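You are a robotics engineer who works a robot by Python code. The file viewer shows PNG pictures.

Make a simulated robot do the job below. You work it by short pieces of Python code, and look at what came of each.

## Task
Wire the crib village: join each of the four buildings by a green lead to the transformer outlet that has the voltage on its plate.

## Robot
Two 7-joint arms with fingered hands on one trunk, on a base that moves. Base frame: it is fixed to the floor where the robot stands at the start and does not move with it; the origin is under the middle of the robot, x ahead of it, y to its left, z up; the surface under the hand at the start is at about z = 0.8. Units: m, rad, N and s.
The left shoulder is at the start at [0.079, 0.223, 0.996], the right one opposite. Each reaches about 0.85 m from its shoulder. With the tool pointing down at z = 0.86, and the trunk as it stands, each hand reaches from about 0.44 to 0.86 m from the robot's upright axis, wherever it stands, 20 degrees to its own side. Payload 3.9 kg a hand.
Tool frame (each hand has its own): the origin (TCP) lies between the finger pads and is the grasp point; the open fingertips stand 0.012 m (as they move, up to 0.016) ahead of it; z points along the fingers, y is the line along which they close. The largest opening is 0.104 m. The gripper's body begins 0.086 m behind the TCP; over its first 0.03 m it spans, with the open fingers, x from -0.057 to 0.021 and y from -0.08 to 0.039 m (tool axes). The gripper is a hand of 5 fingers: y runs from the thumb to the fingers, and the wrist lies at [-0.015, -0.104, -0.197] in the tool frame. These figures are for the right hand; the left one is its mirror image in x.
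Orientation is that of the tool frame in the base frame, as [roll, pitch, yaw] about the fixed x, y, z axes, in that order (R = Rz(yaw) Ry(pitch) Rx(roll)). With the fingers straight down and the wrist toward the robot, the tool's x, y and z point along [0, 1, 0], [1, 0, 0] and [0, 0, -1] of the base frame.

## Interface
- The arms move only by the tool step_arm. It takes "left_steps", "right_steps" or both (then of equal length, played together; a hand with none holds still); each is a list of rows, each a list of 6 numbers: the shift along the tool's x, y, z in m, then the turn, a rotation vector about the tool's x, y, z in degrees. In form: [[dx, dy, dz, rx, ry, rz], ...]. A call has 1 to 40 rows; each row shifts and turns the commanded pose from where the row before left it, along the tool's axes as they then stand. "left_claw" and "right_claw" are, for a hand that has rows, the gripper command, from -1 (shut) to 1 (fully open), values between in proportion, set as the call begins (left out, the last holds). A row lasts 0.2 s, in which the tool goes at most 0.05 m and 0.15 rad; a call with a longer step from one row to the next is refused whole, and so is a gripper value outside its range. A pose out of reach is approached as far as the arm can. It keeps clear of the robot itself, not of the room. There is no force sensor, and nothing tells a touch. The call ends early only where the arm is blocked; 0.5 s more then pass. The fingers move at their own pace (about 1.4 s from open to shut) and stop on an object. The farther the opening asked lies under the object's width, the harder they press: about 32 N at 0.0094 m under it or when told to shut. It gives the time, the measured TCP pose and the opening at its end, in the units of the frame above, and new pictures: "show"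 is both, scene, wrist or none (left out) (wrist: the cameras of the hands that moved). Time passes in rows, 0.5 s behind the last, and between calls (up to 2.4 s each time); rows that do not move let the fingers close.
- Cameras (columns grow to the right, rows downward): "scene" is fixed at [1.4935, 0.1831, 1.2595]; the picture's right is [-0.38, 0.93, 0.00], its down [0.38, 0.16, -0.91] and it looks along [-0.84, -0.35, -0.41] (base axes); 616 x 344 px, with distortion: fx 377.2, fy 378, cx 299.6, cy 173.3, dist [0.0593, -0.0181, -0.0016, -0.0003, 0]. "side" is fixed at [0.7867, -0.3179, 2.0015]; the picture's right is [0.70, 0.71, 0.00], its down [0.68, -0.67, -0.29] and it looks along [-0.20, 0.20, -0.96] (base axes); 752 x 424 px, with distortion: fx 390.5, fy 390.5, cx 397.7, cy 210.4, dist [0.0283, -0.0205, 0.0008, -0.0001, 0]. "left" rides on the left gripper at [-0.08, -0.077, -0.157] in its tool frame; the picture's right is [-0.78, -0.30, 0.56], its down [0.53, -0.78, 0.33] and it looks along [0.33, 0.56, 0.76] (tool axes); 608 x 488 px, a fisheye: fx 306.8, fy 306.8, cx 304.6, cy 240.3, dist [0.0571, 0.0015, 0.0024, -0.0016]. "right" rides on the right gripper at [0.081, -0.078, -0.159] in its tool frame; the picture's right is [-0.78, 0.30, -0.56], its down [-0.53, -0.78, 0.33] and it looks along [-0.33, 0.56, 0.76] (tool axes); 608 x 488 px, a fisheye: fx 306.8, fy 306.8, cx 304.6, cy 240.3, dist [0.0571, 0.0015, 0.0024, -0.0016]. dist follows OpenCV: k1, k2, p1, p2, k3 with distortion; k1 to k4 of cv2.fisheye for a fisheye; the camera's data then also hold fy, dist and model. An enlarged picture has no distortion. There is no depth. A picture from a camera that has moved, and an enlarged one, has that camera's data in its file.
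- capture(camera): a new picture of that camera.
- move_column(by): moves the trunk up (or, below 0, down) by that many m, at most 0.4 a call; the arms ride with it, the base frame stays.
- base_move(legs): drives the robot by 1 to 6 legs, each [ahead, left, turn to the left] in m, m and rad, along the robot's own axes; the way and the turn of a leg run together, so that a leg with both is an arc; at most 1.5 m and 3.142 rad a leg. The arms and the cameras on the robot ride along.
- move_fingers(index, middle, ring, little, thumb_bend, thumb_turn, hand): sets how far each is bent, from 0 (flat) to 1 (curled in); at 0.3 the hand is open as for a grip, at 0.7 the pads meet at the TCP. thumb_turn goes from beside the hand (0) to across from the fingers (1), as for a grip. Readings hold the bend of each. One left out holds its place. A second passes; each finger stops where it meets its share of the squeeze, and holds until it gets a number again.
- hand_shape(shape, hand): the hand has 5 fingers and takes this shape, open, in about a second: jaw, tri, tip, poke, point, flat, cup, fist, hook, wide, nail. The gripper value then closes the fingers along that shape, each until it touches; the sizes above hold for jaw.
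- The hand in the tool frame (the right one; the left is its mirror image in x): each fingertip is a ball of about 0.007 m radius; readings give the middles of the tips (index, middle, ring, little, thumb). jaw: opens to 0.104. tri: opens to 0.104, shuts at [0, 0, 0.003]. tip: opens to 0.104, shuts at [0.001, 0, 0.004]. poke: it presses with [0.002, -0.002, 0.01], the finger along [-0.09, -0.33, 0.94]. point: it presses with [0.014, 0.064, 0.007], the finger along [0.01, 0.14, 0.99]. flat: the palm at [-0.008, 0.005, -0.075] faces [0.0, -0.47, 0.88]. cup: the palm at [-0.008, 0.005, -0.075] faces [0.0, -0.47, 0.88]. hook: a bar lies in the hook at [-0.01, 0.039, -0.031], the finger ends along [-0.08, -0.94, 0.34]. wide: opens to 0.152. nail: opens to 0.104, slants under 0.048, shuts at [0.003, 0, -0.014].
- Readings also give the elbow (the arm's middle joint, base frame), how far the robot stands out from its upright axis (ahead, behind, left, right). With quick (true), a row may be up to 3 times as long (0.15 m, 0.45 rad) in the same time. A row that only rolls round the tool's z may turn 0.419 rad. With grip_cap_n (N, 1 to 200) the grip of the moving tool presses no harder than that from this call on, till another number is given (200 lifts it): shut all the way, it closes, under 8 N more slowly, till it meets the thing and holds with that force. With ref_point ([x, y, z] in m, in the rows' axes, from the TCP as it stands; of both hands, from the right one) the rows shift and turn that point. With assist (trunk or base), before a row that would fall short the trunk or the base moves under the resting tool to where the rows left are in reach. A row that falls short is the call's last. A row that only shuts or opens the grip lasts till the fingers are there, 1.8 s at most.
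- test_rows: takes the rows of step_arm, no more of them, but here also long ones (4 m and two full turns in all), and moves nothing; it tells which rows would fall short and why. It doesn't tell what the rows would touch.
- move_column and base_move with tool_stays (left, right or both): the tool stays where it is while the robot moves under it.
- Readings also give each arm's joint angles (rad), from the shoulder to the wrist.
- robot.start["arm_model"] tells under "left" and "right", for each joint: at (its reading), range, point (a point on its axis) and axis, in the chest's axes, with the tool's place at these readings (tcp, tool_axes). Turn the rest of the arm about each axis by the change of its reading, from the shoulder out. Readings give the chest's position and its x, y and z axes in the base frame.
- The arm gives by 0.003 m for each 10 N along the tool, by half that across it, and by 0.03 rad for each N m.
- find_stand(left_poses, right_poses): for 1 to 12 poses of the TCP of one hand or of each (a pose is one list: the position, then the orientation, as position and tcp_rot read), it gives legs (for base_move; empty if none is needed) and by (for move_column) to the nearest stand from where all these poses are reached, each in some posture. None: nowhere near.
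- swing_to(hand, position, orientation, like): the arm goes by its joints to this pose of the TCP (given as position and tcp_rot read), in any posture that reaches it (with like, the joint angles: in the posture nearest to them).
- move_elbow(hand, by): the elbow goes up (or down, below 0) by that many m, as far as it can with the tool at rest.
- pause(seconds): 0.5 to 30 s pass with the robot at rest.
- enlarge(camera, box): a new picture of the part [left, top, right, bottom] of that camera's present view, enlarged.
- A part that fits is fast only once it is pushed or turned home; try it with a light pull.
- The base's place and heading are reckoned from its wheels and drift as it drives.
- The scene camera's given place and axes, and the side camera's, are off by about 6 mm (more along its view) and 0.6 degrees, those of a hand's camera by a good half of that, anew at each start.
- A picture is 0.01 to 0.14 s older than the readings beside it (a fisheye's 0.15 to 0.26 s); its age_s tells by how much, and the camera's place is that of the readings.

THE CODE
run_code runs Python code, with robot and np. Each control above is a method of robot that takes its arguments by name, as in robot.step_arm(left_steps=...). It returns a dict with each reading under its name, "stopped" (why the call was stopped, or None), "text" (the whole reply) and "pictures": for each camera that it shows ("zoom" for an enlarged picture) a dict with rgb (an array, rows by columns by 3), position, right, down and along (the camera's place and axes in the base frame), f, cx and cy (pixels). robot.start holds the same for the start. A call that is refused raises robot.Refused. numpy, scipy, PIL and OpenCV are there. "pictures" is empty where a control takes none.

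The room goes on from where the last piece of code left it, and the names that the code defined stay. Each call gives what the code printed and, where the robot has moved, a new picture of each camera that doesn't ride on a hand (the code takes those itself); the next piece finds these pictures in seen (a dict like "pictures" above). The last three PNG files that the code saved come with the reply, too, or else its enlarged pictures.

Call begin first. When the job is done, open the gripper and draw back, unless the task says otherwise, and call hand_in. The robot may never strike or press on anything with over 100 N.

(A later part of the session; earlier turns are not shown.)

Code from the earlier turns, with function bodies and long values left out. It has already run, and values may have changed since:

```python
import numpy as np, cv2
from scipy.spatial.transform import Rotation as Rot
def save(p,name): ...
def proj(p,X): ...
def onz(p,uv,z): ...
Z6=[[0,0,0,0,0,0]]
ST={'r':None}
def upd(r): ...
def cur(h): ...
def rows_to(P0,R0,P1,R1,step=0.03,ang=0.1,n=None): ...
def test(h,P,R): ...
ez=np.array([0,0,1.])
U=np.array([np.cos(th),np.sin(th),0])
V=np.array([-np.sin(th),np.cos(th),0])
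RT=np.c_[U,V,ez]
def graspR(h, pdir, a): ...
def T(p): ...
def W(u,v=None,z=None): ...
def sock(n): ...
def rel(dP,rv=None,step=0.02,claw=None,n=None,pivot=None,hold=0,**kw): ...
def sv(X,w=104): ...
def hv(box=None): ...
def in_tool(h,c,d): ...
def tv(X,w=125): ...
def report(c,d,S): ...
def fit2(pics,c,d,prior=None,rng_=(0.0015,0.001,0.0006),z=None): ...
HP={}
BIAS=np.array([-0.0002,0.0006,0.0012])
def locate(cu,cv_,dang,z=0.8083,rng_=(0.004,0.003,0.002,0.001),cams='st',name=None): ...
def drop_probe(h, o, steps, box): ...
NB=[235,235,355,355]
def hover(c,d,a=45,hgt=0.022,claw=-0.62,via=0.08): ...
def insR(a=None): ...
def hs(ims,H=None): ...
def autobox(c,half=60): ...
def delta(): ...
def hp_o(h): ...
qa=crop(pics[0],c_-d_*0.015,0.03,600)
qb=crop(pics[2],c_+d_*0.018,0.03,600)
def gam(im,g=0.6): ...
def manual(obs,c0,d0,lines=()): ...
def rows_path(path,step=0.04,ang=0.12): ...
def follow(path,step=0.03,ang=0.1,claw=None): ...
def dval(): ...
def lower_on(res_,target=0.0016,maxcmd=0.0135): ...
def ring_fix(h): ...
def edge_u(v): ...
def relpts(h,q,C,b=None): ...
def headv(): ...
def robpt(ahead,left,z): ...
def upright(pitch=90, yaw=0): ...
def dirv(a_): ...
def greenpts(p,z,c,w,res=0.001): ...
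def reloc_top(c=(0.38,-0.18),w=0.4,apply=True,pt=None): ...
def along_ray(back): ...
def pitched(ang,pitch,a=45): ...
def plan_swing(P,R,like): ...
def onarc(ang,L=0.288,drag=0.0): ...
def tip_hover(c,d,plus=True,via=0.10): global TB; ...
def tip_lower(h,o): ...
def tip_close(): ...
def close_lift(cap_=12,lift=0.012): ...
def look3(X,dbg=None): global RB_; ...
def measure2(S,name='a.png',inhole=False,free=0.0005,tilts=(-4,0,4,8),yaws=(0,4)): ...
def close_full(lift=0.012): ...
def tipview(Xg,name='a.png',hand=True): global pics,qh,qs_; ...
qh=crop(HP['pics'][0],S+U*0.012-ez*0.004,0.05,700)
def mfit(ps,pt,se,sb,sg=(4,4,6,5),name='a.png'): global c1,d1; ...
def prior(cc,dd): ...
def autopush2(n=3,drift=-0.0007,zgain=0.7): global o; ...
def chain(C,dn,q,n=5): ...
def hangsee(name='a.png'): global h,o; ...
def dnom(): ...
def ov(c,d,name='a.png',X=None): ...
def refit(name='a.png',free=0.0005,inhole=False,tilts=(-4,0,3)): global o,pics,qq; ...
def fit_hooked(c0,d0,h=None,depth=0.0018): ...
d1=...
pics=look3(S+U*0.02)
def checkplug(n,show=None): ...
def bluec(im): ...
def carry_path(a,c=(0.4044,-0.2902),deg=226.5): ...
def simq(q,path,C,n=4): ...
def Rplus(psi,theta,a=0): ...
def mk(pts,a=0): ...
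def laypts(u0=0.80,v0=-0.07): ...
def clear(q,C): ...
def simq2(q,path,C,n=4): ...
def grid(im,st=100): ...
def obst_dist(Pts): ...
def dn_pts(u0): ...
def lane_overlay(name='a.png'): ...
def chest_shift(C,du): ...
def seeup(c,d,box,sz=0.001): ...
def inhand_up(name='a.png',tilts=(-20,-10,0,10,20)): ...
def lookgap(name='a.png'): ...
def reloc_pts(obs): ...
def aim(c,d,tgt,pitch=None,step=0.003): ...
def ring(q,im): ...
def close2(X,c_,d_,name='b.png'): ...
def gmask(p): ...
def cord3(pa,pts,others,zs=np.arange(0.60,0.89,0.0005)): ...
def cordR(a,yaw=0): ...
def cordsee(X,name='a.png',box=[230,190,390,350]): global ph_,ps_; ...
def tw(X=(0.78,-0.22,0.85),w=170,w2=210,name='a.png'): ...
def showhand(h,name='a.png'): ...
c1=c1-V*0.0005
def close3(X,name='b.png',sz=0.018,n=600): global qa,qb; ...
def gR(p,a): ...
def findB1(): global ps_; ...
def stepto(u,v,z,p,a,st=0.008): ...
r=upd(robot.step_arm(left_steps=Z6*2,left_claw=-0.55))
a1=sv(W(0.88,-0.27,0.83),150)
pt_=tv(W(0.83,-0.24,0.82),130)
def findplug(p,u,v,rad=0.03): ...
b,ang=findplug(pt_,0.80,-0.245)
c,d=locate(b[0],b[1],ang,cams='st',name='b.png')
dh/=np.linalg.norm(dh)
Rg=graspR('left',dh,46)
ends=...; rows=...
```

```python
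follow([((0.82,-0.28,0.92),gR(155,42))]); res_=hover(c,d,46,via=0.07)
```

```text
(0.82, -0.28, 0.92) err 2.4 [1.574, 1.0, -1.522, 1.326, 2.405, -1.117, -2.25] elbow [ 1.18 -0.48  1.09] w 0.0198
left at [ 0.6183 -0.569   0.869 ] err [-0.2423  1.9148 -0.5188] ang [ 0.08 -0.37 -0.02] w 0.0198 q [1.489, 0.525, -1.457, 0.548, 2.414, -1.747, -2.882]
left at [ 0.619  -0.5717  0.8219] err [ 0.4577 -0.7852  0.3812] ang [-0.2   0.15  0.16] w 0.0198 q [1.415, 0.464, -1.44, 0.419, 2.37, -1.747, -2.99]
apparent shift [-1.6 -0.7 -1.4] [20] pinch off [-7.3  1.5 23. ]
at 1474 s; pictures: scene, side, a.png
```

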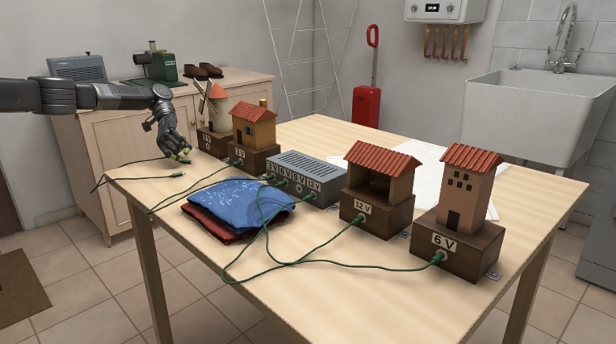

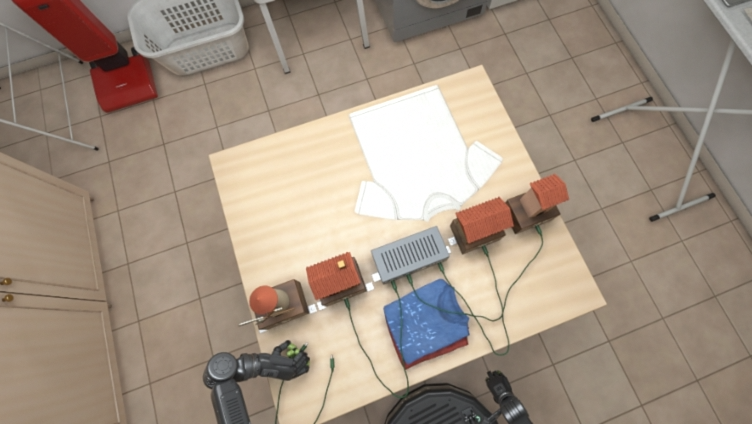

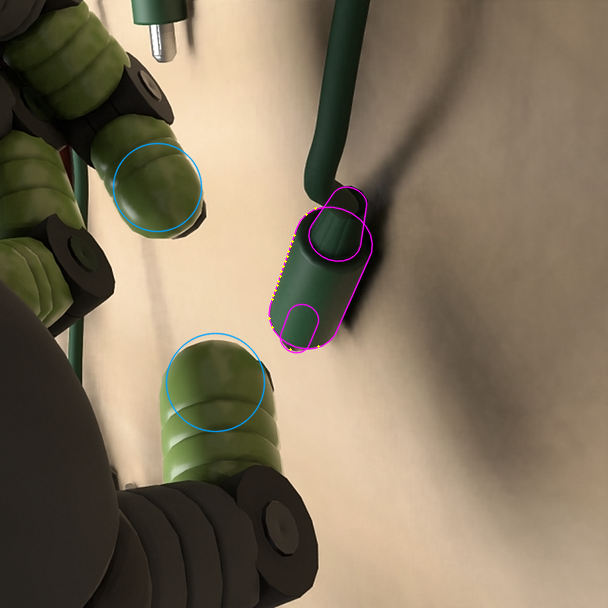

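```python
print(test('left',cur('left')[0]-ez*0.03,cur('left')[1]))
am=robot.start['arm_model']['left']; print(am['range'] if 'range' in am else [k for k in am][:8])
h=lower_on(res_); showhand(h); print(ST['r']['left_joint angles'])
```

```text
left hand would fall short: row 1 (row 1: joint 7 at its end (1 is at the shoulder); short by 0.015 m and 0.0 rad; another posture of the arm reaches the last pose; with assist the robot looks for a place from which the rows are in reach)
left fingertips at the last pose, as now bent (base frame): [[0.637, -0.581, 0.8], [0.621, -0.6, 0.831], [0.616, -0.595, 0.848], [0.614, -0.592, 0.861], [0.603, -0.588, 0.801]]
[[-1.15192, 2.96706], [-0.40143, 2.56563], [-2.56563, 2.56563], [0.03491, 2.51327], [-2.86234, 2.86234], [-2.00713, 2.00713], [-3.00197, 3.00197]]
pinch off [-5.4  0.7  8.5] [18]
  cmd 3.0 got 2.2 side [ 0.  -0.1  0. ] [18] z 0.8053
  cmd 2.7 got -0.2 side [ 0. -0.  0.] [18] z 0.8062
  cmd 2.8 got 1.7 side [ 0.3 -0.9  0.3] [17] z 0.8017
  cmd 1.8 got 1.9 side [ 0.1 -0.2  0.1] [18] z 0.8008
  cmd 1.0 got 1.0 side [ 0.1 -0.4  0.1] [17] z 0.7998
delta 1.7 back 6.3 side 1.8 cmd 0.011337977176650155
[1.297, 0.344, -0.646, 0.281, 1.607, -1.876, -3.023]
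at 1480 s; pictures: scene, side, a.png
```

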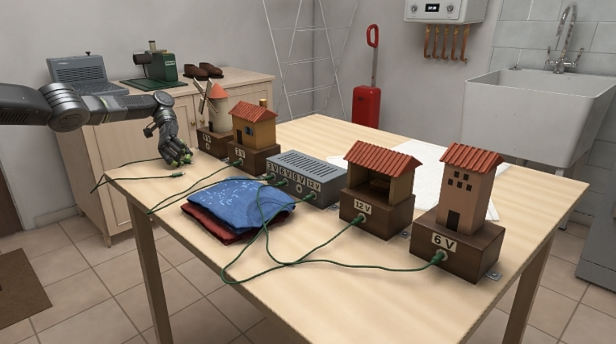

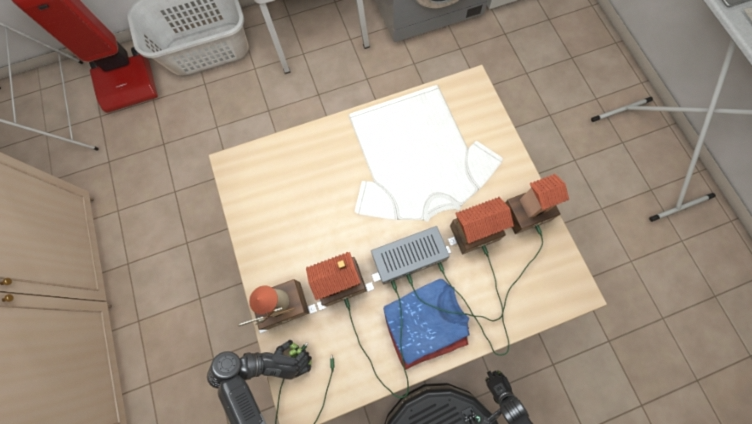

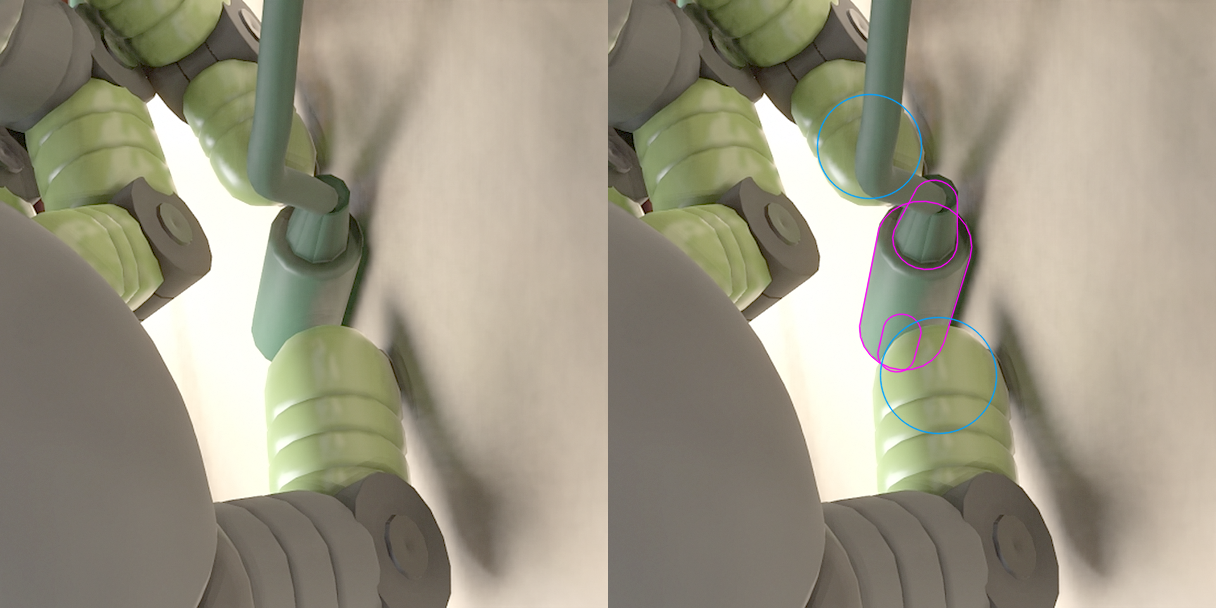

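```python
h,q_,o2=drop_probe(h,hp_o(h),[0.001],NB); print(delta())
h,o=close_full()
def handfit(h):
    Pt,Rt=h['tool']; ft=np.array(ST['r']['left_fingertips'])[[0,4]]; ym=ft[:,1].mean()+0.0004; best=None; hq=dict(h); hq['rgb']=gam(h['rgb'],0.6)
    n_=np.array([0.714,0,-0.70])
    for dx in (0.001,0.002,0.003,0.004):
        c0=Pt+Rt@(np.array([0.001,ym,-0.009])-n_*dx); d0=Rt@np.array([0.70,-0.01,0.714])
        k=fit2([hq],c0,d0,prior=lambda cc,dd:np.r_[(cc-c0)/0.002,(dd-d0)/0.06,(Rt[:,1]@(cc-Pt)-ym)/0.0007,(Rt[:,1]@dd)/0.04],rng_=(0.0012,0.0008,0.0005))
        if best is None or k['n'][0]>best['n'][0]: best=k
    HP['c'],HP['d']=in_tool(h,best['c'],best['d']); print(best['n'],HP['c'],HP['d'],delta())
handfit(h); showhand(h)
```

```text
cmd 1.0 got 0.5 side [ 0.1 -0.2  0.1] [18] z 0.7994
delta 1.8 back 5.2 side 2.5
closed 0.0065 [[-0.0041, 0.0099, -0.0131], [-0.0012, -0.0117, -0.0146]]
in hand [-0.8 -1.1 -7. ] [0.708 0.019 0.706] a 45 delta 3.0 sep 22.3 [17] w 0.0057
delta 3.0 back 6.9 side -0.1
[20] [-0.001  -0.0009 -0.007 ] [0.7173 0.0003 0.6968] delta 3.2 back 6.6 side -0.3
at 1484 s; pictures: scene, side, a.png
```

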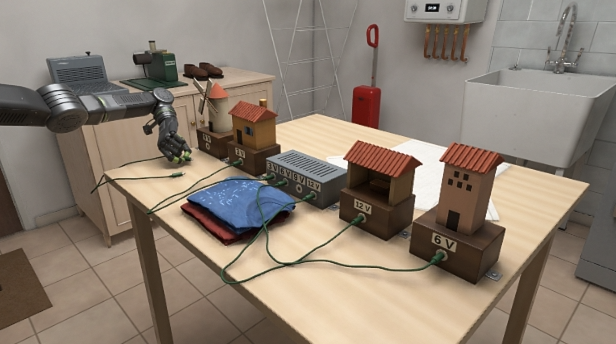

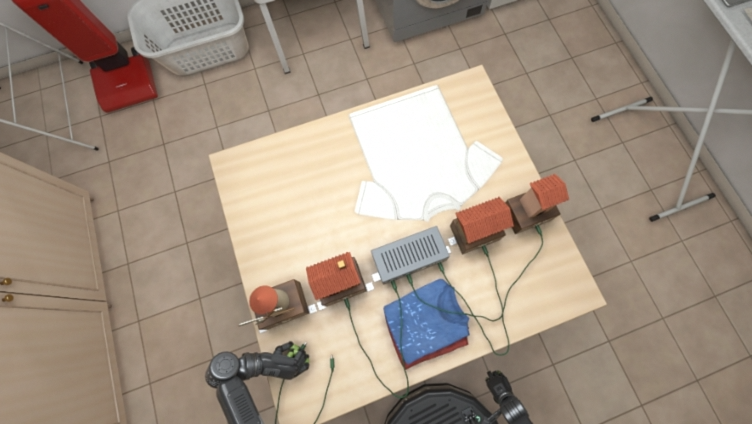

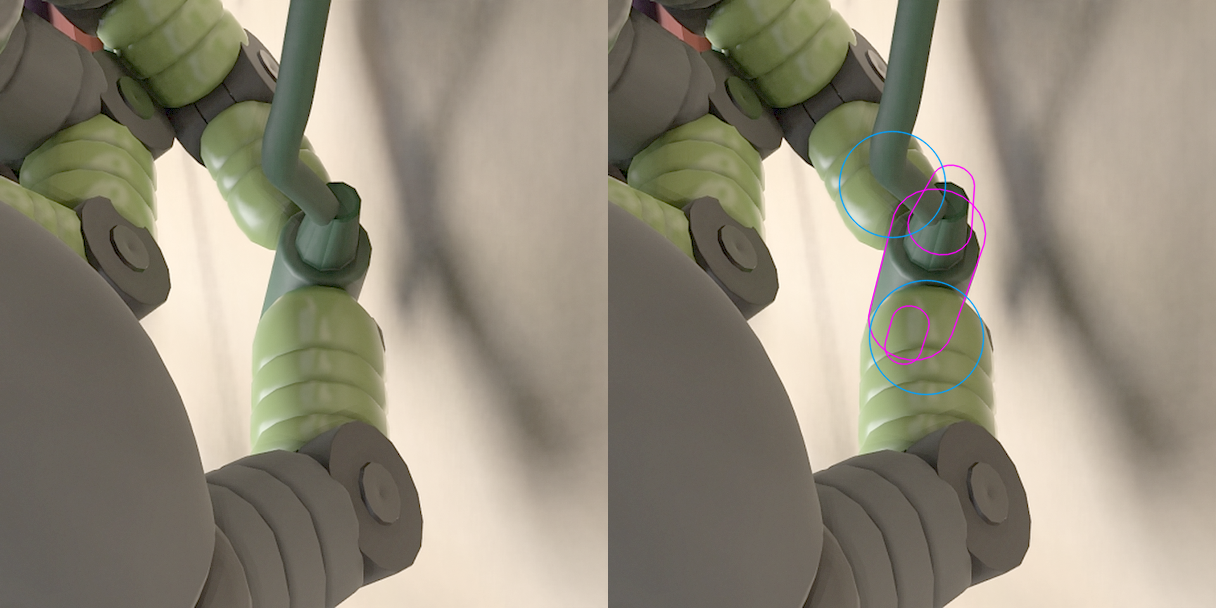

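```python
HP['c'],HP['d']=np.array([-0.0012,-0.003,-0.0062]),np.array([0.722,-0.05,0.69]); HP['d']/=np.linalg.norm(HP['d'])
S=sock('mill'); Ri=Rot.from_rotvec(ez*np.radians(-3)).as_matrix()@insR(44.5); print((Ri@HP['d'])@RT)
Pg=S+U*0.028-RT@BIAS-Ri@HP['c']
P0,R0=cur('left'); rows=rows_to(P0,R0,Pg+U*0.03+ez*0.004,Ri,0.02,0.12)+rows_to(Pg+U*0.03+ez*0.004,Ri,Pg,Ri,0.012,0.1)
t_=robot.test_rows(left_steps=rows)['text']; print(len(rows),t_[:200])
if t_.startswith('every'):
    r=upd(robot.step_arm(left_steps=rows)); print(r['stopped'],r['left_joint angles'])
    tipview(S+U*0.005); close3(S+U*0.006)
```

```text
[-0.9999  0.0023  0.0139]
11 every row is in reach
left fingertips at the last pose, as now bent (base frame): [[0.568, -0.564, 0.832], [0.586, -0.585, 0.874], [0.578, -0.583, 0.891], [0.573, -0.582, 0.902], [0.56, -0.584, 0.834]
None [0.881, 0.559, -0.436, 1.213, 1.417, -1.131, -1.887]
reg shift [ 1.   0.4 -0.6] rot [ 0.04 -0.04 -0.01] n [309, 0] inl 309 med 0.34
tip rel socket (u,v,z) mm [ 6.13 -0.48 -0.67]  yaw 0.2 pitch 0.8
w 0.0053 tcp [ 738.1 -262.2  826.2] [[-0.0036, 0.0088, -0.0143], [-0.0058, -0.0124, -0.0133]] delta 3.1 back 7.8 side 1.2
at 1487 s; pictures: scene, side, a.png, b.png
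```

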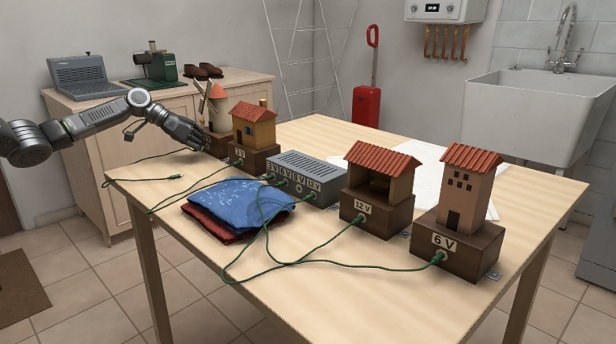

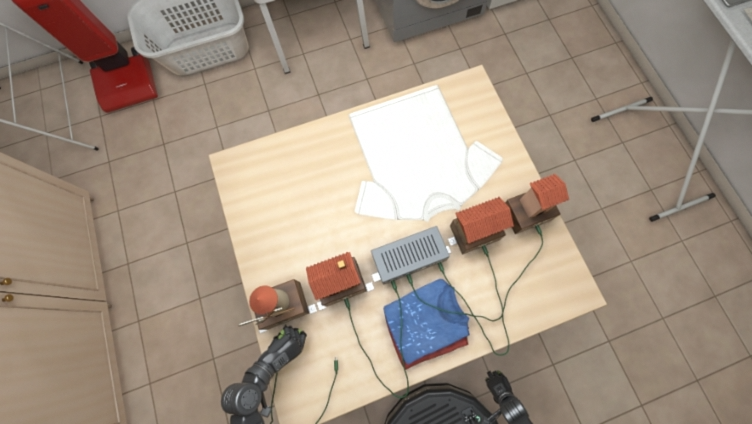

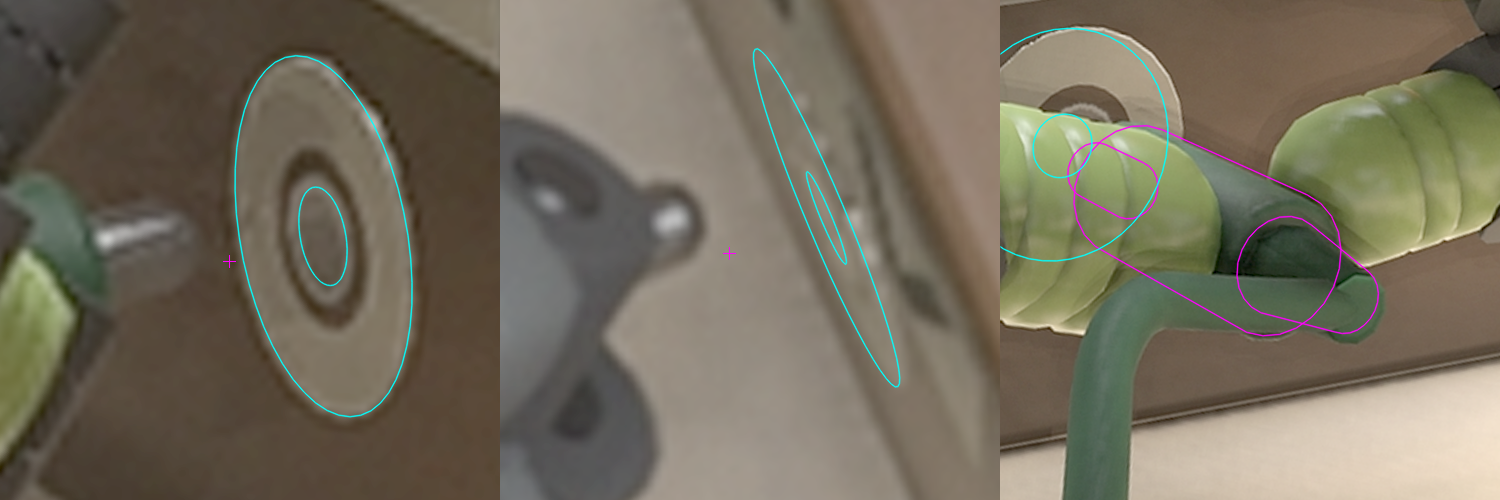

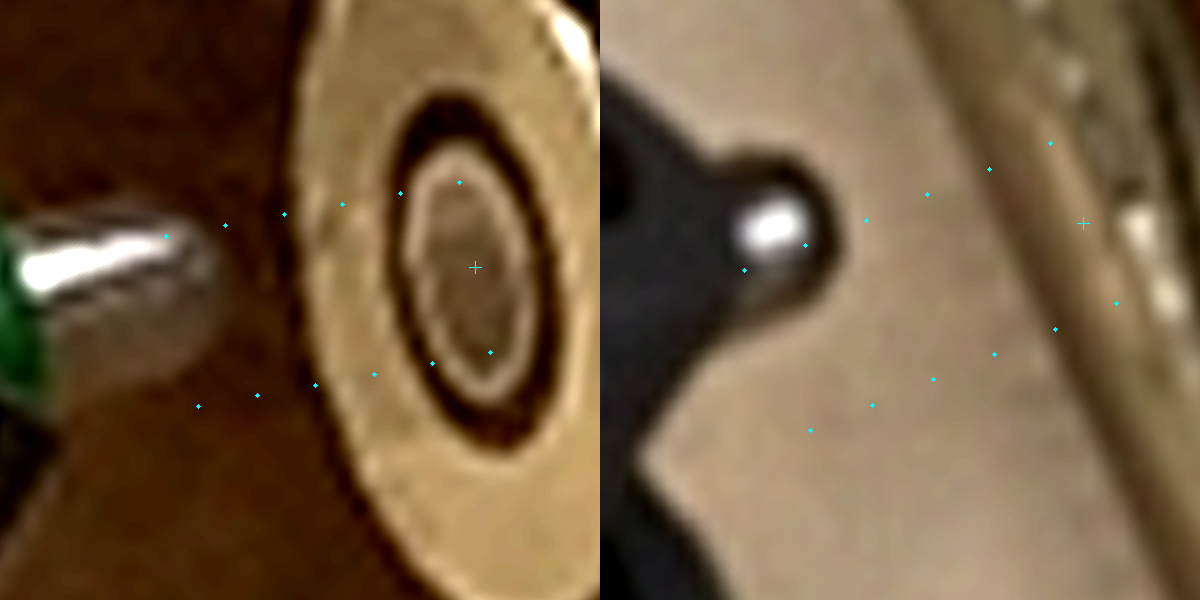

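```python
def mfit2(pa,pb,se,sb=None):
    global c1,d1
    Pt,Rt=pics[0]['tool']; c_,d_=Pt+Rt@HP['c'],Rt@HP['d']
    ob=[(qa,0.0194,pa,6),(qb,0.0194,pb,6),(qh,-0.0235,se,6)]+([(qh,-0.013,sb,6)] if sb else [])
    c1,d1=manual(ob,c_,d_); e=report(c1,d1,S); HP['c'],HP['d']=in_tool(pics[0],c1,d1); print(HP['c'],HP['d'],delta()); return e
mfit2((140,287),(162,235),(357,308),(285,282)); print('elbow',T(np.array(ST['r']['left_elbow'])))
dd=d1@RT
if abs(dd[1])<0.17:
    d2=d1+V*0.015; d2/=np.linalg.norm(d2)
    aim(c1+(d1-d2)*0.022,d2,(2.6,0.3,0.0),step=0.003)
    tipview(S+U*0.002); close3(S+U*0.004)
```

```text
res [ 1.3  0.2 -1.4 -0.1  0.7  0.9 -0.9 -1.3 -0.  -0.3 -0. ]
tip rel socket (u,v,z) mm [ 6.6  -3.89 -0.11]  yaw 5.4 pitch 2.8
[-0.0016 -0.0044 -0.0064] [ 0.7388 -0.1395  0.6593] delta 3.5 back 7.5 side 2.6
elbow [ 1.1549 -0.384   0.9216]
reg shift [0.6 0.6 0.3] rot [-0.01 -0.01 -0.02] n [266, 0] inl 266 med 0.27
tip rel socket (u,v,z) mm [ 2.75 -0.19  0.28]  yaw 1.0 pitch 2.9
w 0.0053 tcp [ 734.7 -259.7  826.6] [[-0.0036, 0.0088, -0.0143], [-0.0058, -0.0124, -0.0133]] delta 3.5 back 7.5 side 2.6
at 1488 s; pictures: scene, side, a.png, b.png
```

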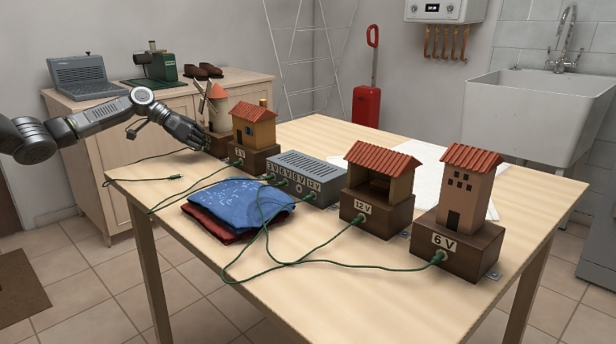

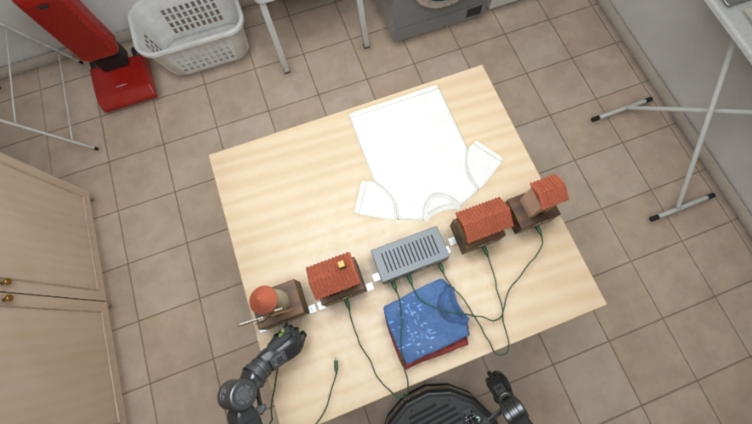

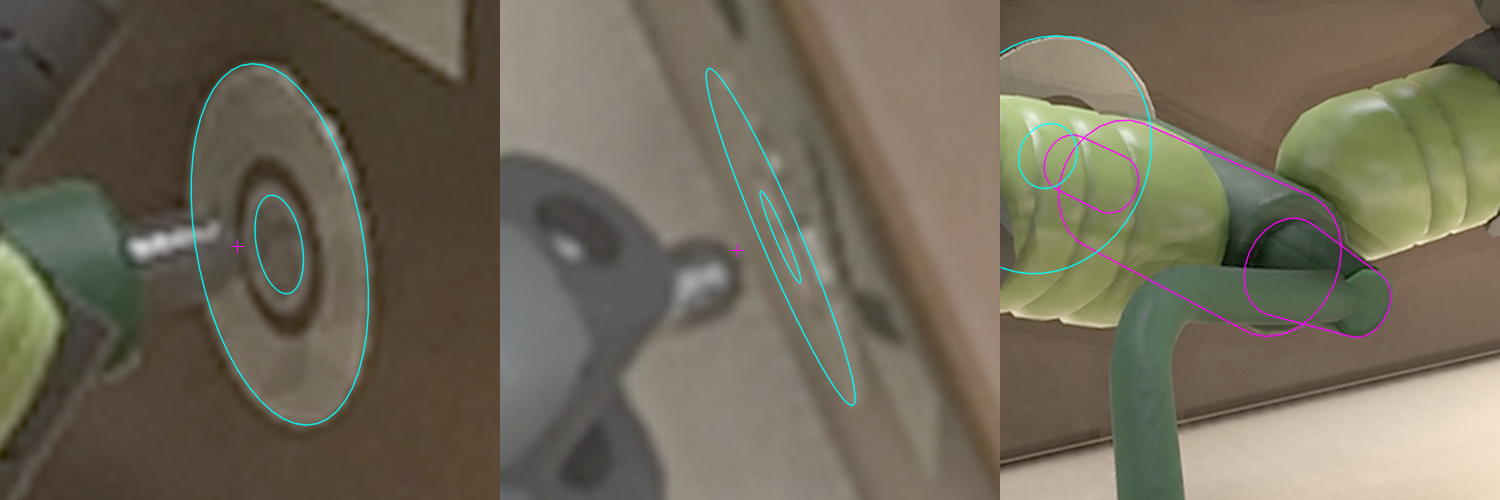

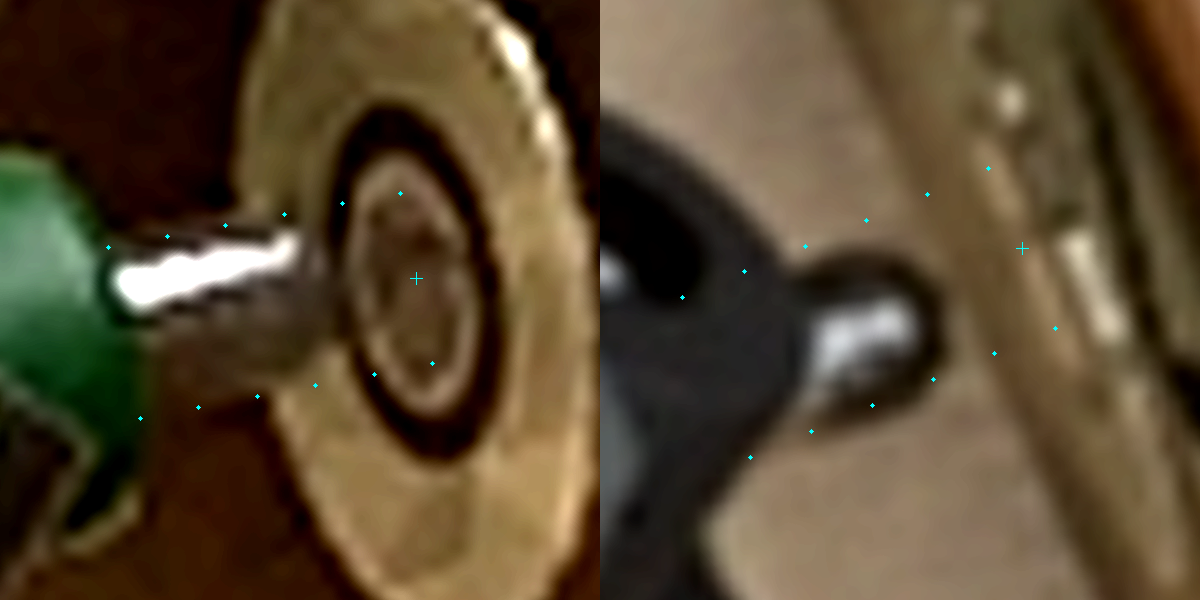

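```python
rel(-V*0.0005-U*0.0028-ez*0.0003,step=0.001,hold=0)
tipview(S+U*0.002); close3(S+U*0.004)
```

```text
reg shift [ 1.3  0.8 -0.9] rot [ 0.02 -0.04 -0.04] n [263, 0] inl 259 med 0.24
tip rel socket (u,v,z) mm [ 0.28  0.21 -0.78]  yaw 1.0 pitch 2.8
w 0.0053 tcp [ 732.2 -259.3  825.6] [[-0.0036, 0.0088, -0.0143], [-0.004, -0.0125, -0.0155]] delta 4.9 back 7.6 side 2.6
at 1488 s; pictures: scene, side, a.png, b.png
```

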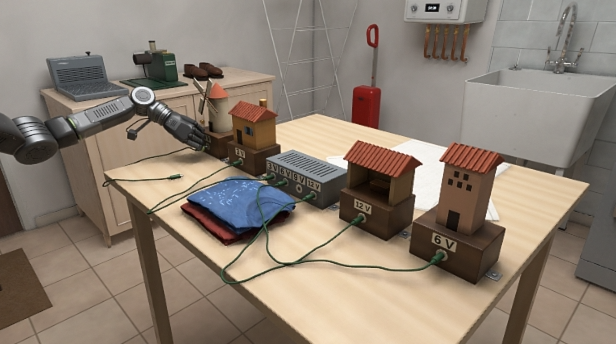

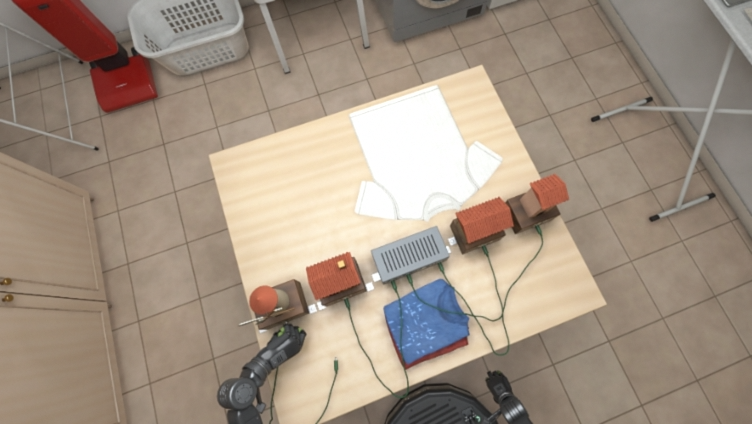

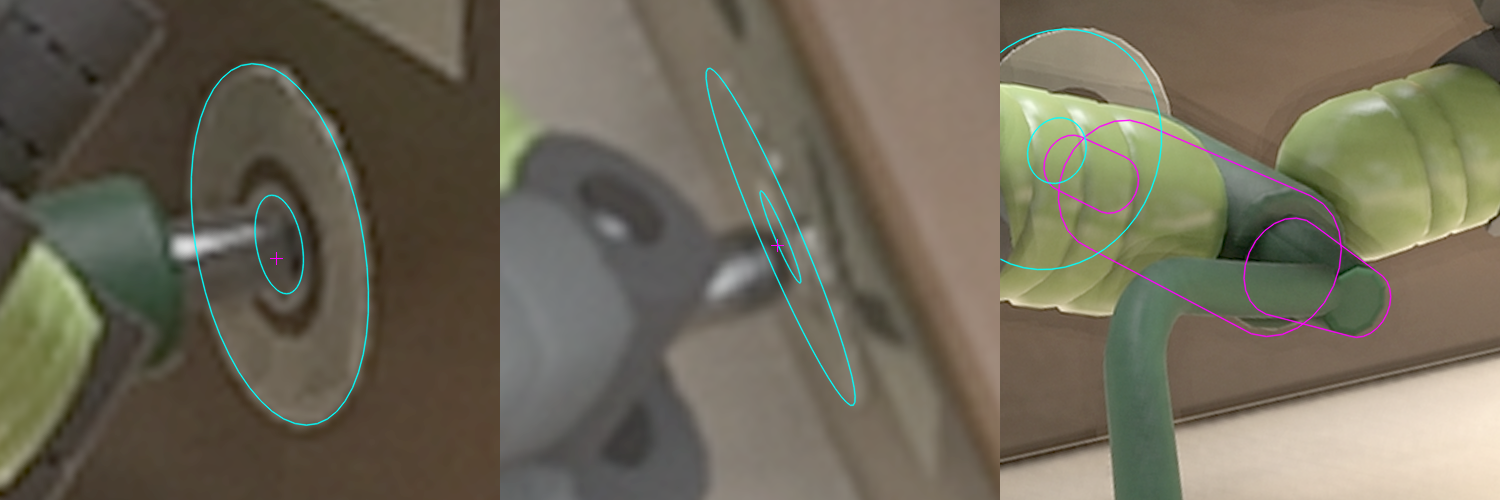

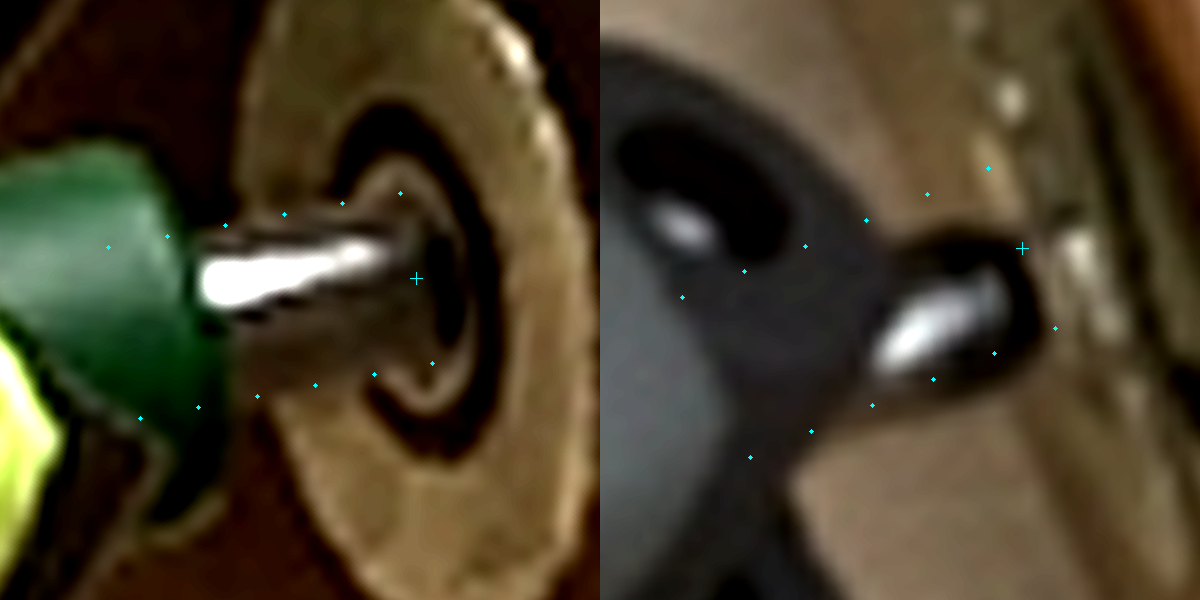

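```python
rel(-V*0.0011-U*0.0002,step=0.001,hold=0)
tipview(S+U*0.002); close3(S+U*0.004)
```

```text
reg shift [ 0.5  0.6 -0.6] rot [ 0.01 -0.03  0.  ] n [270, 0] inl 270 med 0.23
tip rel socket (u,v,z) mm [-0.98 -1.29 -0.44]  yaw 1.0 pitch 2.9
w 0.0 tcp [ 731.  -260.8  825.9] [[-0.0044, 0.0055, -0.0126], [-0.0027, -0.0073, -0.0154]] delta 4.4 back 6.9 side 3.5
at 1489 s; pictures: scene, side, a.png, b.png
```

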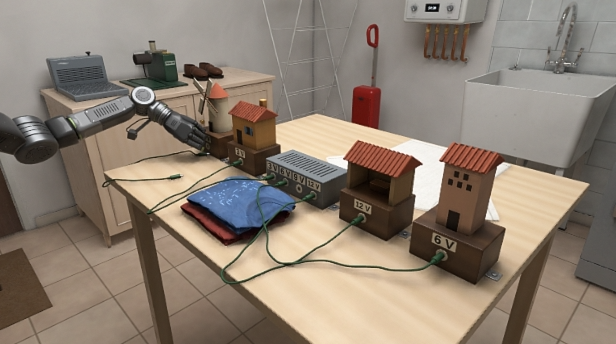

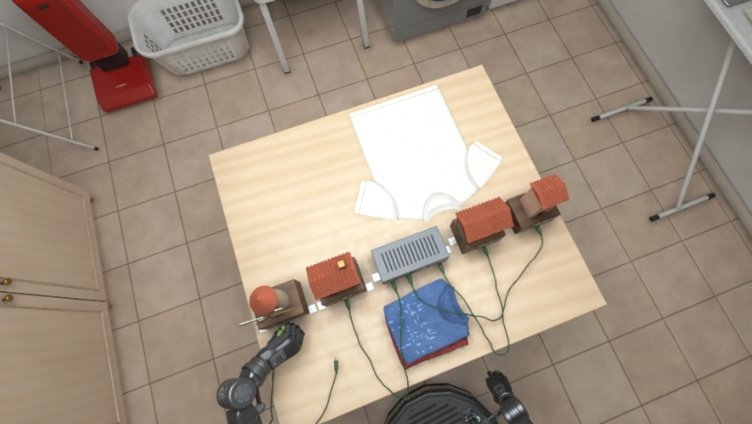

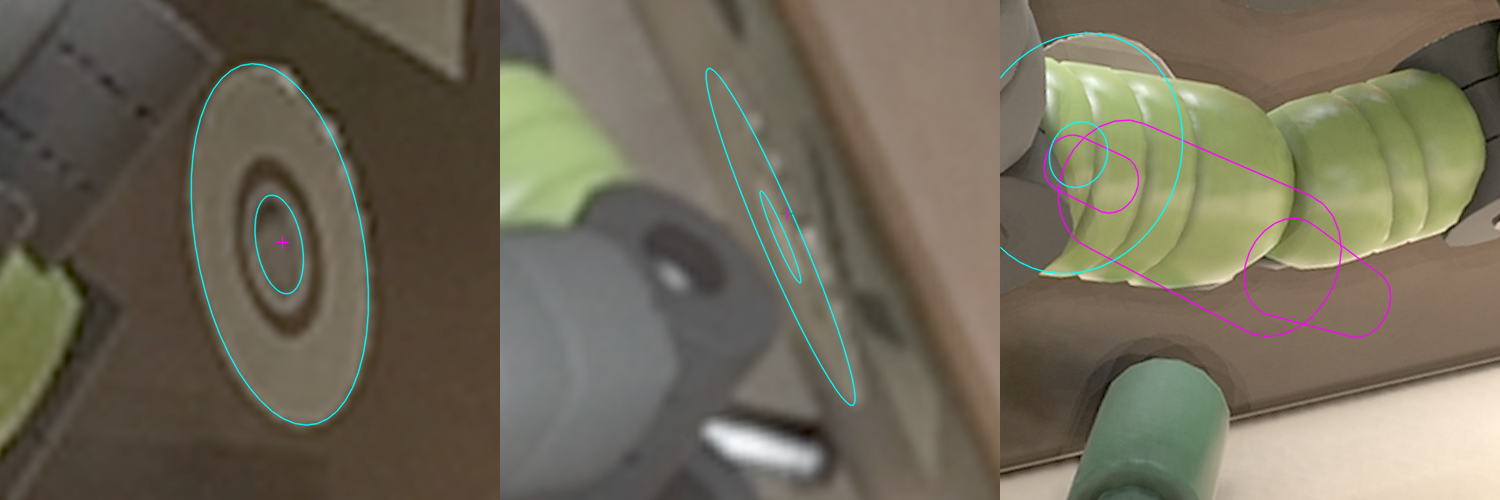

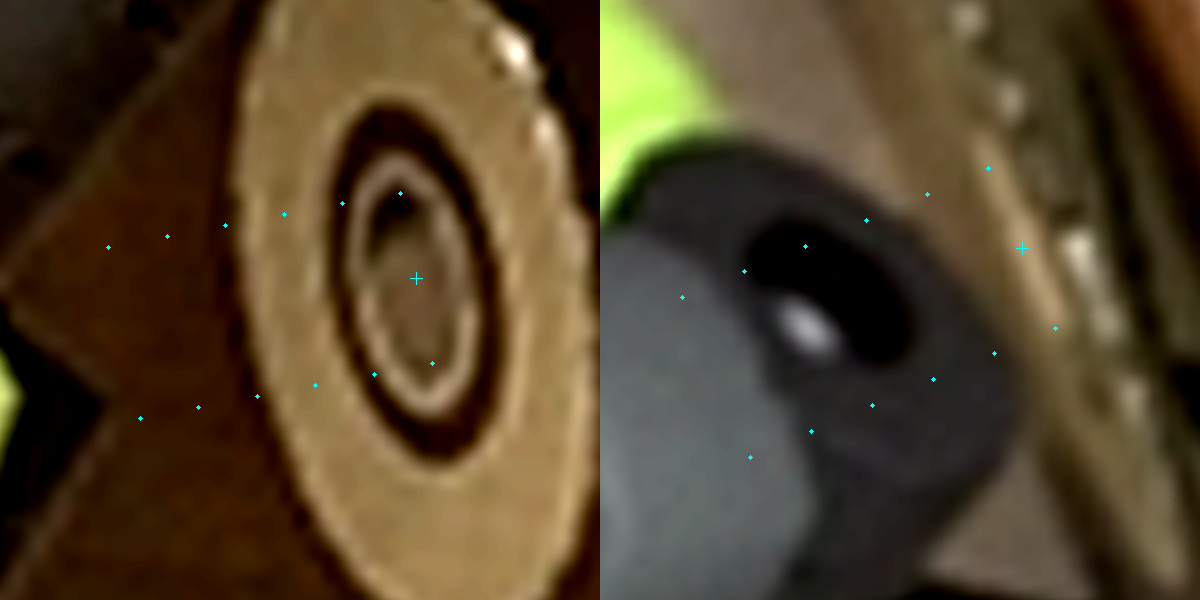

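```python
rel(U*0.005+ez*0.012,step=0.004); rel(U*0.010+ez*0.03,step=0.01); rel(U*0.05+ez*0.05,step=0.02,claw=-0.62)
follow([((0.87,-0.30,0.96),insR(44.5))])
pt_=tv(W(0.83,-0.25,0.82),150); save(hs([sv(W(0.86,-0.27,0.83),160),pt_],480),'a.png')
```

```text
(0.87, -0.3, 0.96) err 0.9 [0.709, 0.925, -0.201, 1.843, 1.545, -1.278, -1.454] elbow [ 1.25 -0.47  0.95] w 0.0196
at 1495 s; pictures: scene, side, a.png
```

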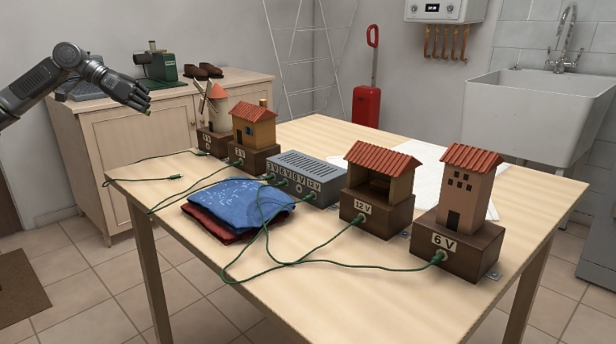

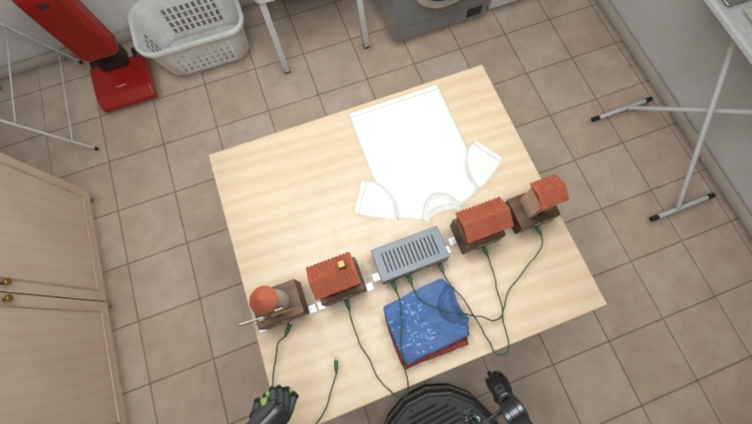

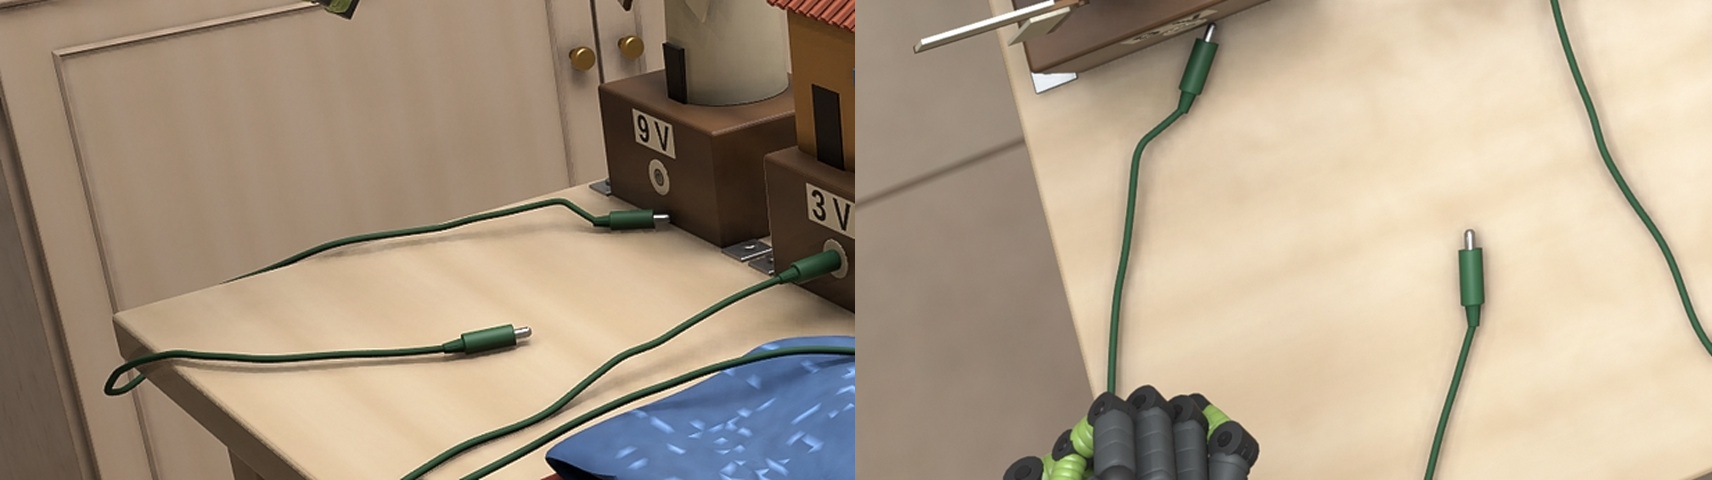

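```python
pth=[((0.92,-0.36,0.96),gR(215,25)),((0.97,-0.42,0.93),gR(250,5))]
rows,ends=rows_path(pth,0.05,0.15); t_=robot.test_rows(left_steps=rows)['text']; print(t_[:200])
if t_.startswith('every'):
    follow(pth)
    Xk=W(0.99,-0.35,0.78); ph_=hv(autobox(Xk,110)); ps_=sv(Xk,104)
    save(hs([gam(ps_['rgb'],0.7),gam(ph_['rgb'],0.7)],600),'a.png'); print(ps_['rgb'].shape,ph_['rgb'].shape,T(ph_['position']))
```

```text
every row is in reach
left fingertips at the last pose, as now bent (base frame): [[0.702, -0.784, 0.944], [0.712, -0.805, 0.979], [0.704, -0.818, 0.989], [0.698, -0.827, 0.996], [0.729, -0.807, 0.946
(0.92, -0.36, 0.96) err 2.0 [0.667, 1.079, -0.148, 1.976, 1.342, -1.381, -0.67] elbow [ 1.28 -0.5   0.99] w 0.0196
(0.97, -0.42, 0.93) err 1.4 [0.325, 1.196, 0.122, 1.969, 1.312, -1.388, -0.094] elbow [ 1.34 -0.51  1.  ] w 0.0196
(346, 616, 3) (608, 608, 3) [ 1.0831 -0.3533  1.0839]
at 1499 s; pictures: scene, side, a.png
```

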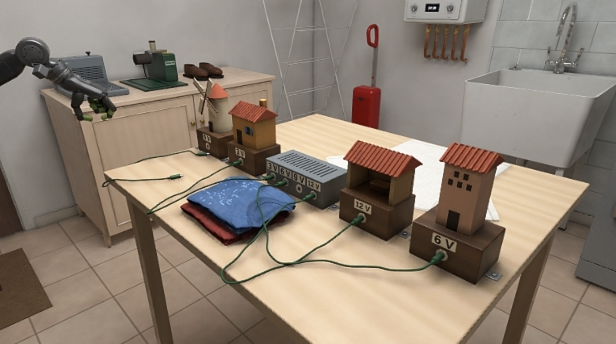

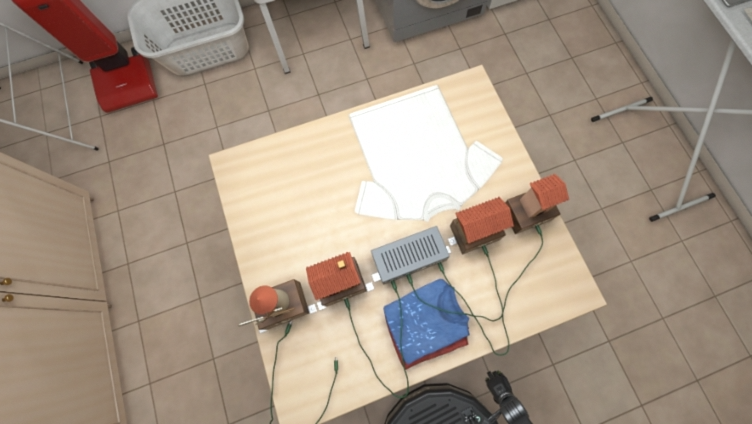

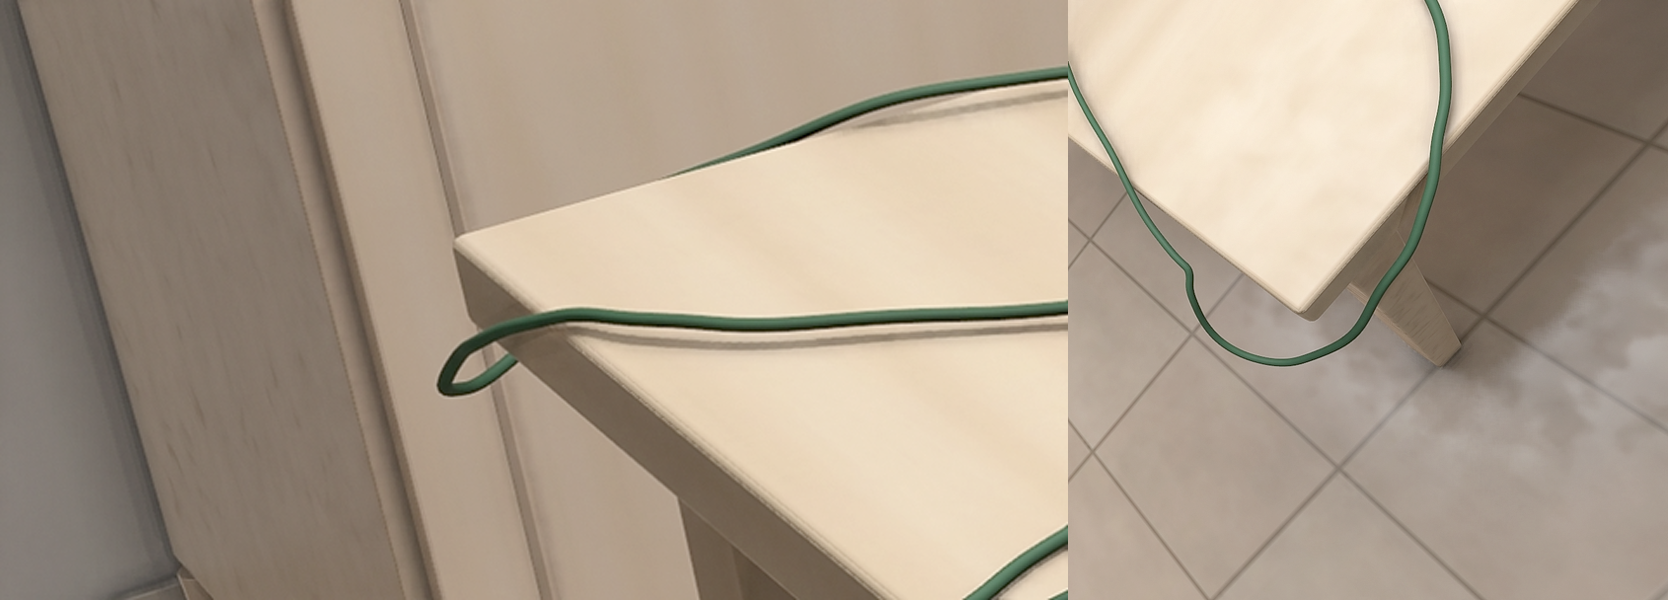

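```python
k=608/600
cord3(ph_,[(x*k,y*k) for x,y in ((122,290),(157,345),(212,362),(272,345),(312,295),(342,250),(365,190),(376,100))],[ps_],zs=np.arange(0.72,0.83,0.0003))
```

```text
(123.62666666666668, 293.8666666666667) [(0.7418, [0.9332, -0.3933])] []
(159.09333333333333, 349.6) [(0.7544, [0.9731, -0.402])] []
(214.82666666666668, 366.8266666666667) [(0.747, [0.997, -0.3908]), (0.7587, [1.0, -0.3895])] []
(275.62666666666667, 349.6) [(0.7599, [1.0149, -0.3649])] []
(316.16, 298.93333333333334) [(0.7701, [1.0155, -0.3361]), (0.7785, [1.0173, -0.3366])] []
(346.56, 253.33333333333334) [(0.7813, [1.0149, -0.3141]), (0.791, [1.0171, -0.3153])] []
(369.8666666666667, 192.53333333333336) [(0.8027, [1.0115, -0.2923])] []
(381.0133333333334, 101.33333333333334) [(0.8095, [0.9942, -0.2608])] []
at 1499 s; pictures: none, as the robot has not moved
```

```python
Xa=W(0.987,-0.3965,0.7567); Ra=cordR(45,-65); Pa=Xa+Ra[:,2]*0.005
pA=[((1.0,-0.45,0.88),cordR(30,-50)),(tuple(T(Pa-Ra[:,2]*0.045)),Ra),(tuple(T(Pa)),Ra)]
pB=[((1.0,-0.405,0.80),Ra),((1.015,-0.385,0.845),cordR(40,-60)),((1.04,-0.31,0.85),cordR(32,-42)),((1.05,-0.24,0.835),cordR(28,-28)),((1.05,-0.24,0.81),cordR(28,-28))]
rows,ends=rows_path(pA+pB,0.04,0.12); t_=robot.test_rows(left_steps=rows)['text']; print(len(rows),ends,t_[:330])
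print(T(np.array(ST['r']['chest_position'])) if 'chest_position' in ST['r'] else [k for k in ST['r'] if 'chest' in k])
```

```text
24 [7, 11, 13, 15, 17, 20, 23, 24] every row is in reach
left fingertips at the last pose, as now bent (base frame): [[0.849, -0.652, 0.829], [0.862, -0.686, 0.849], [0.855, -0.702, 0.855], [0.849, -0.712, 0.86], [0.87, -0.677, 0.814]]
['chest position', 'chest axes']
at 1499 s; pictures: scene, side
```

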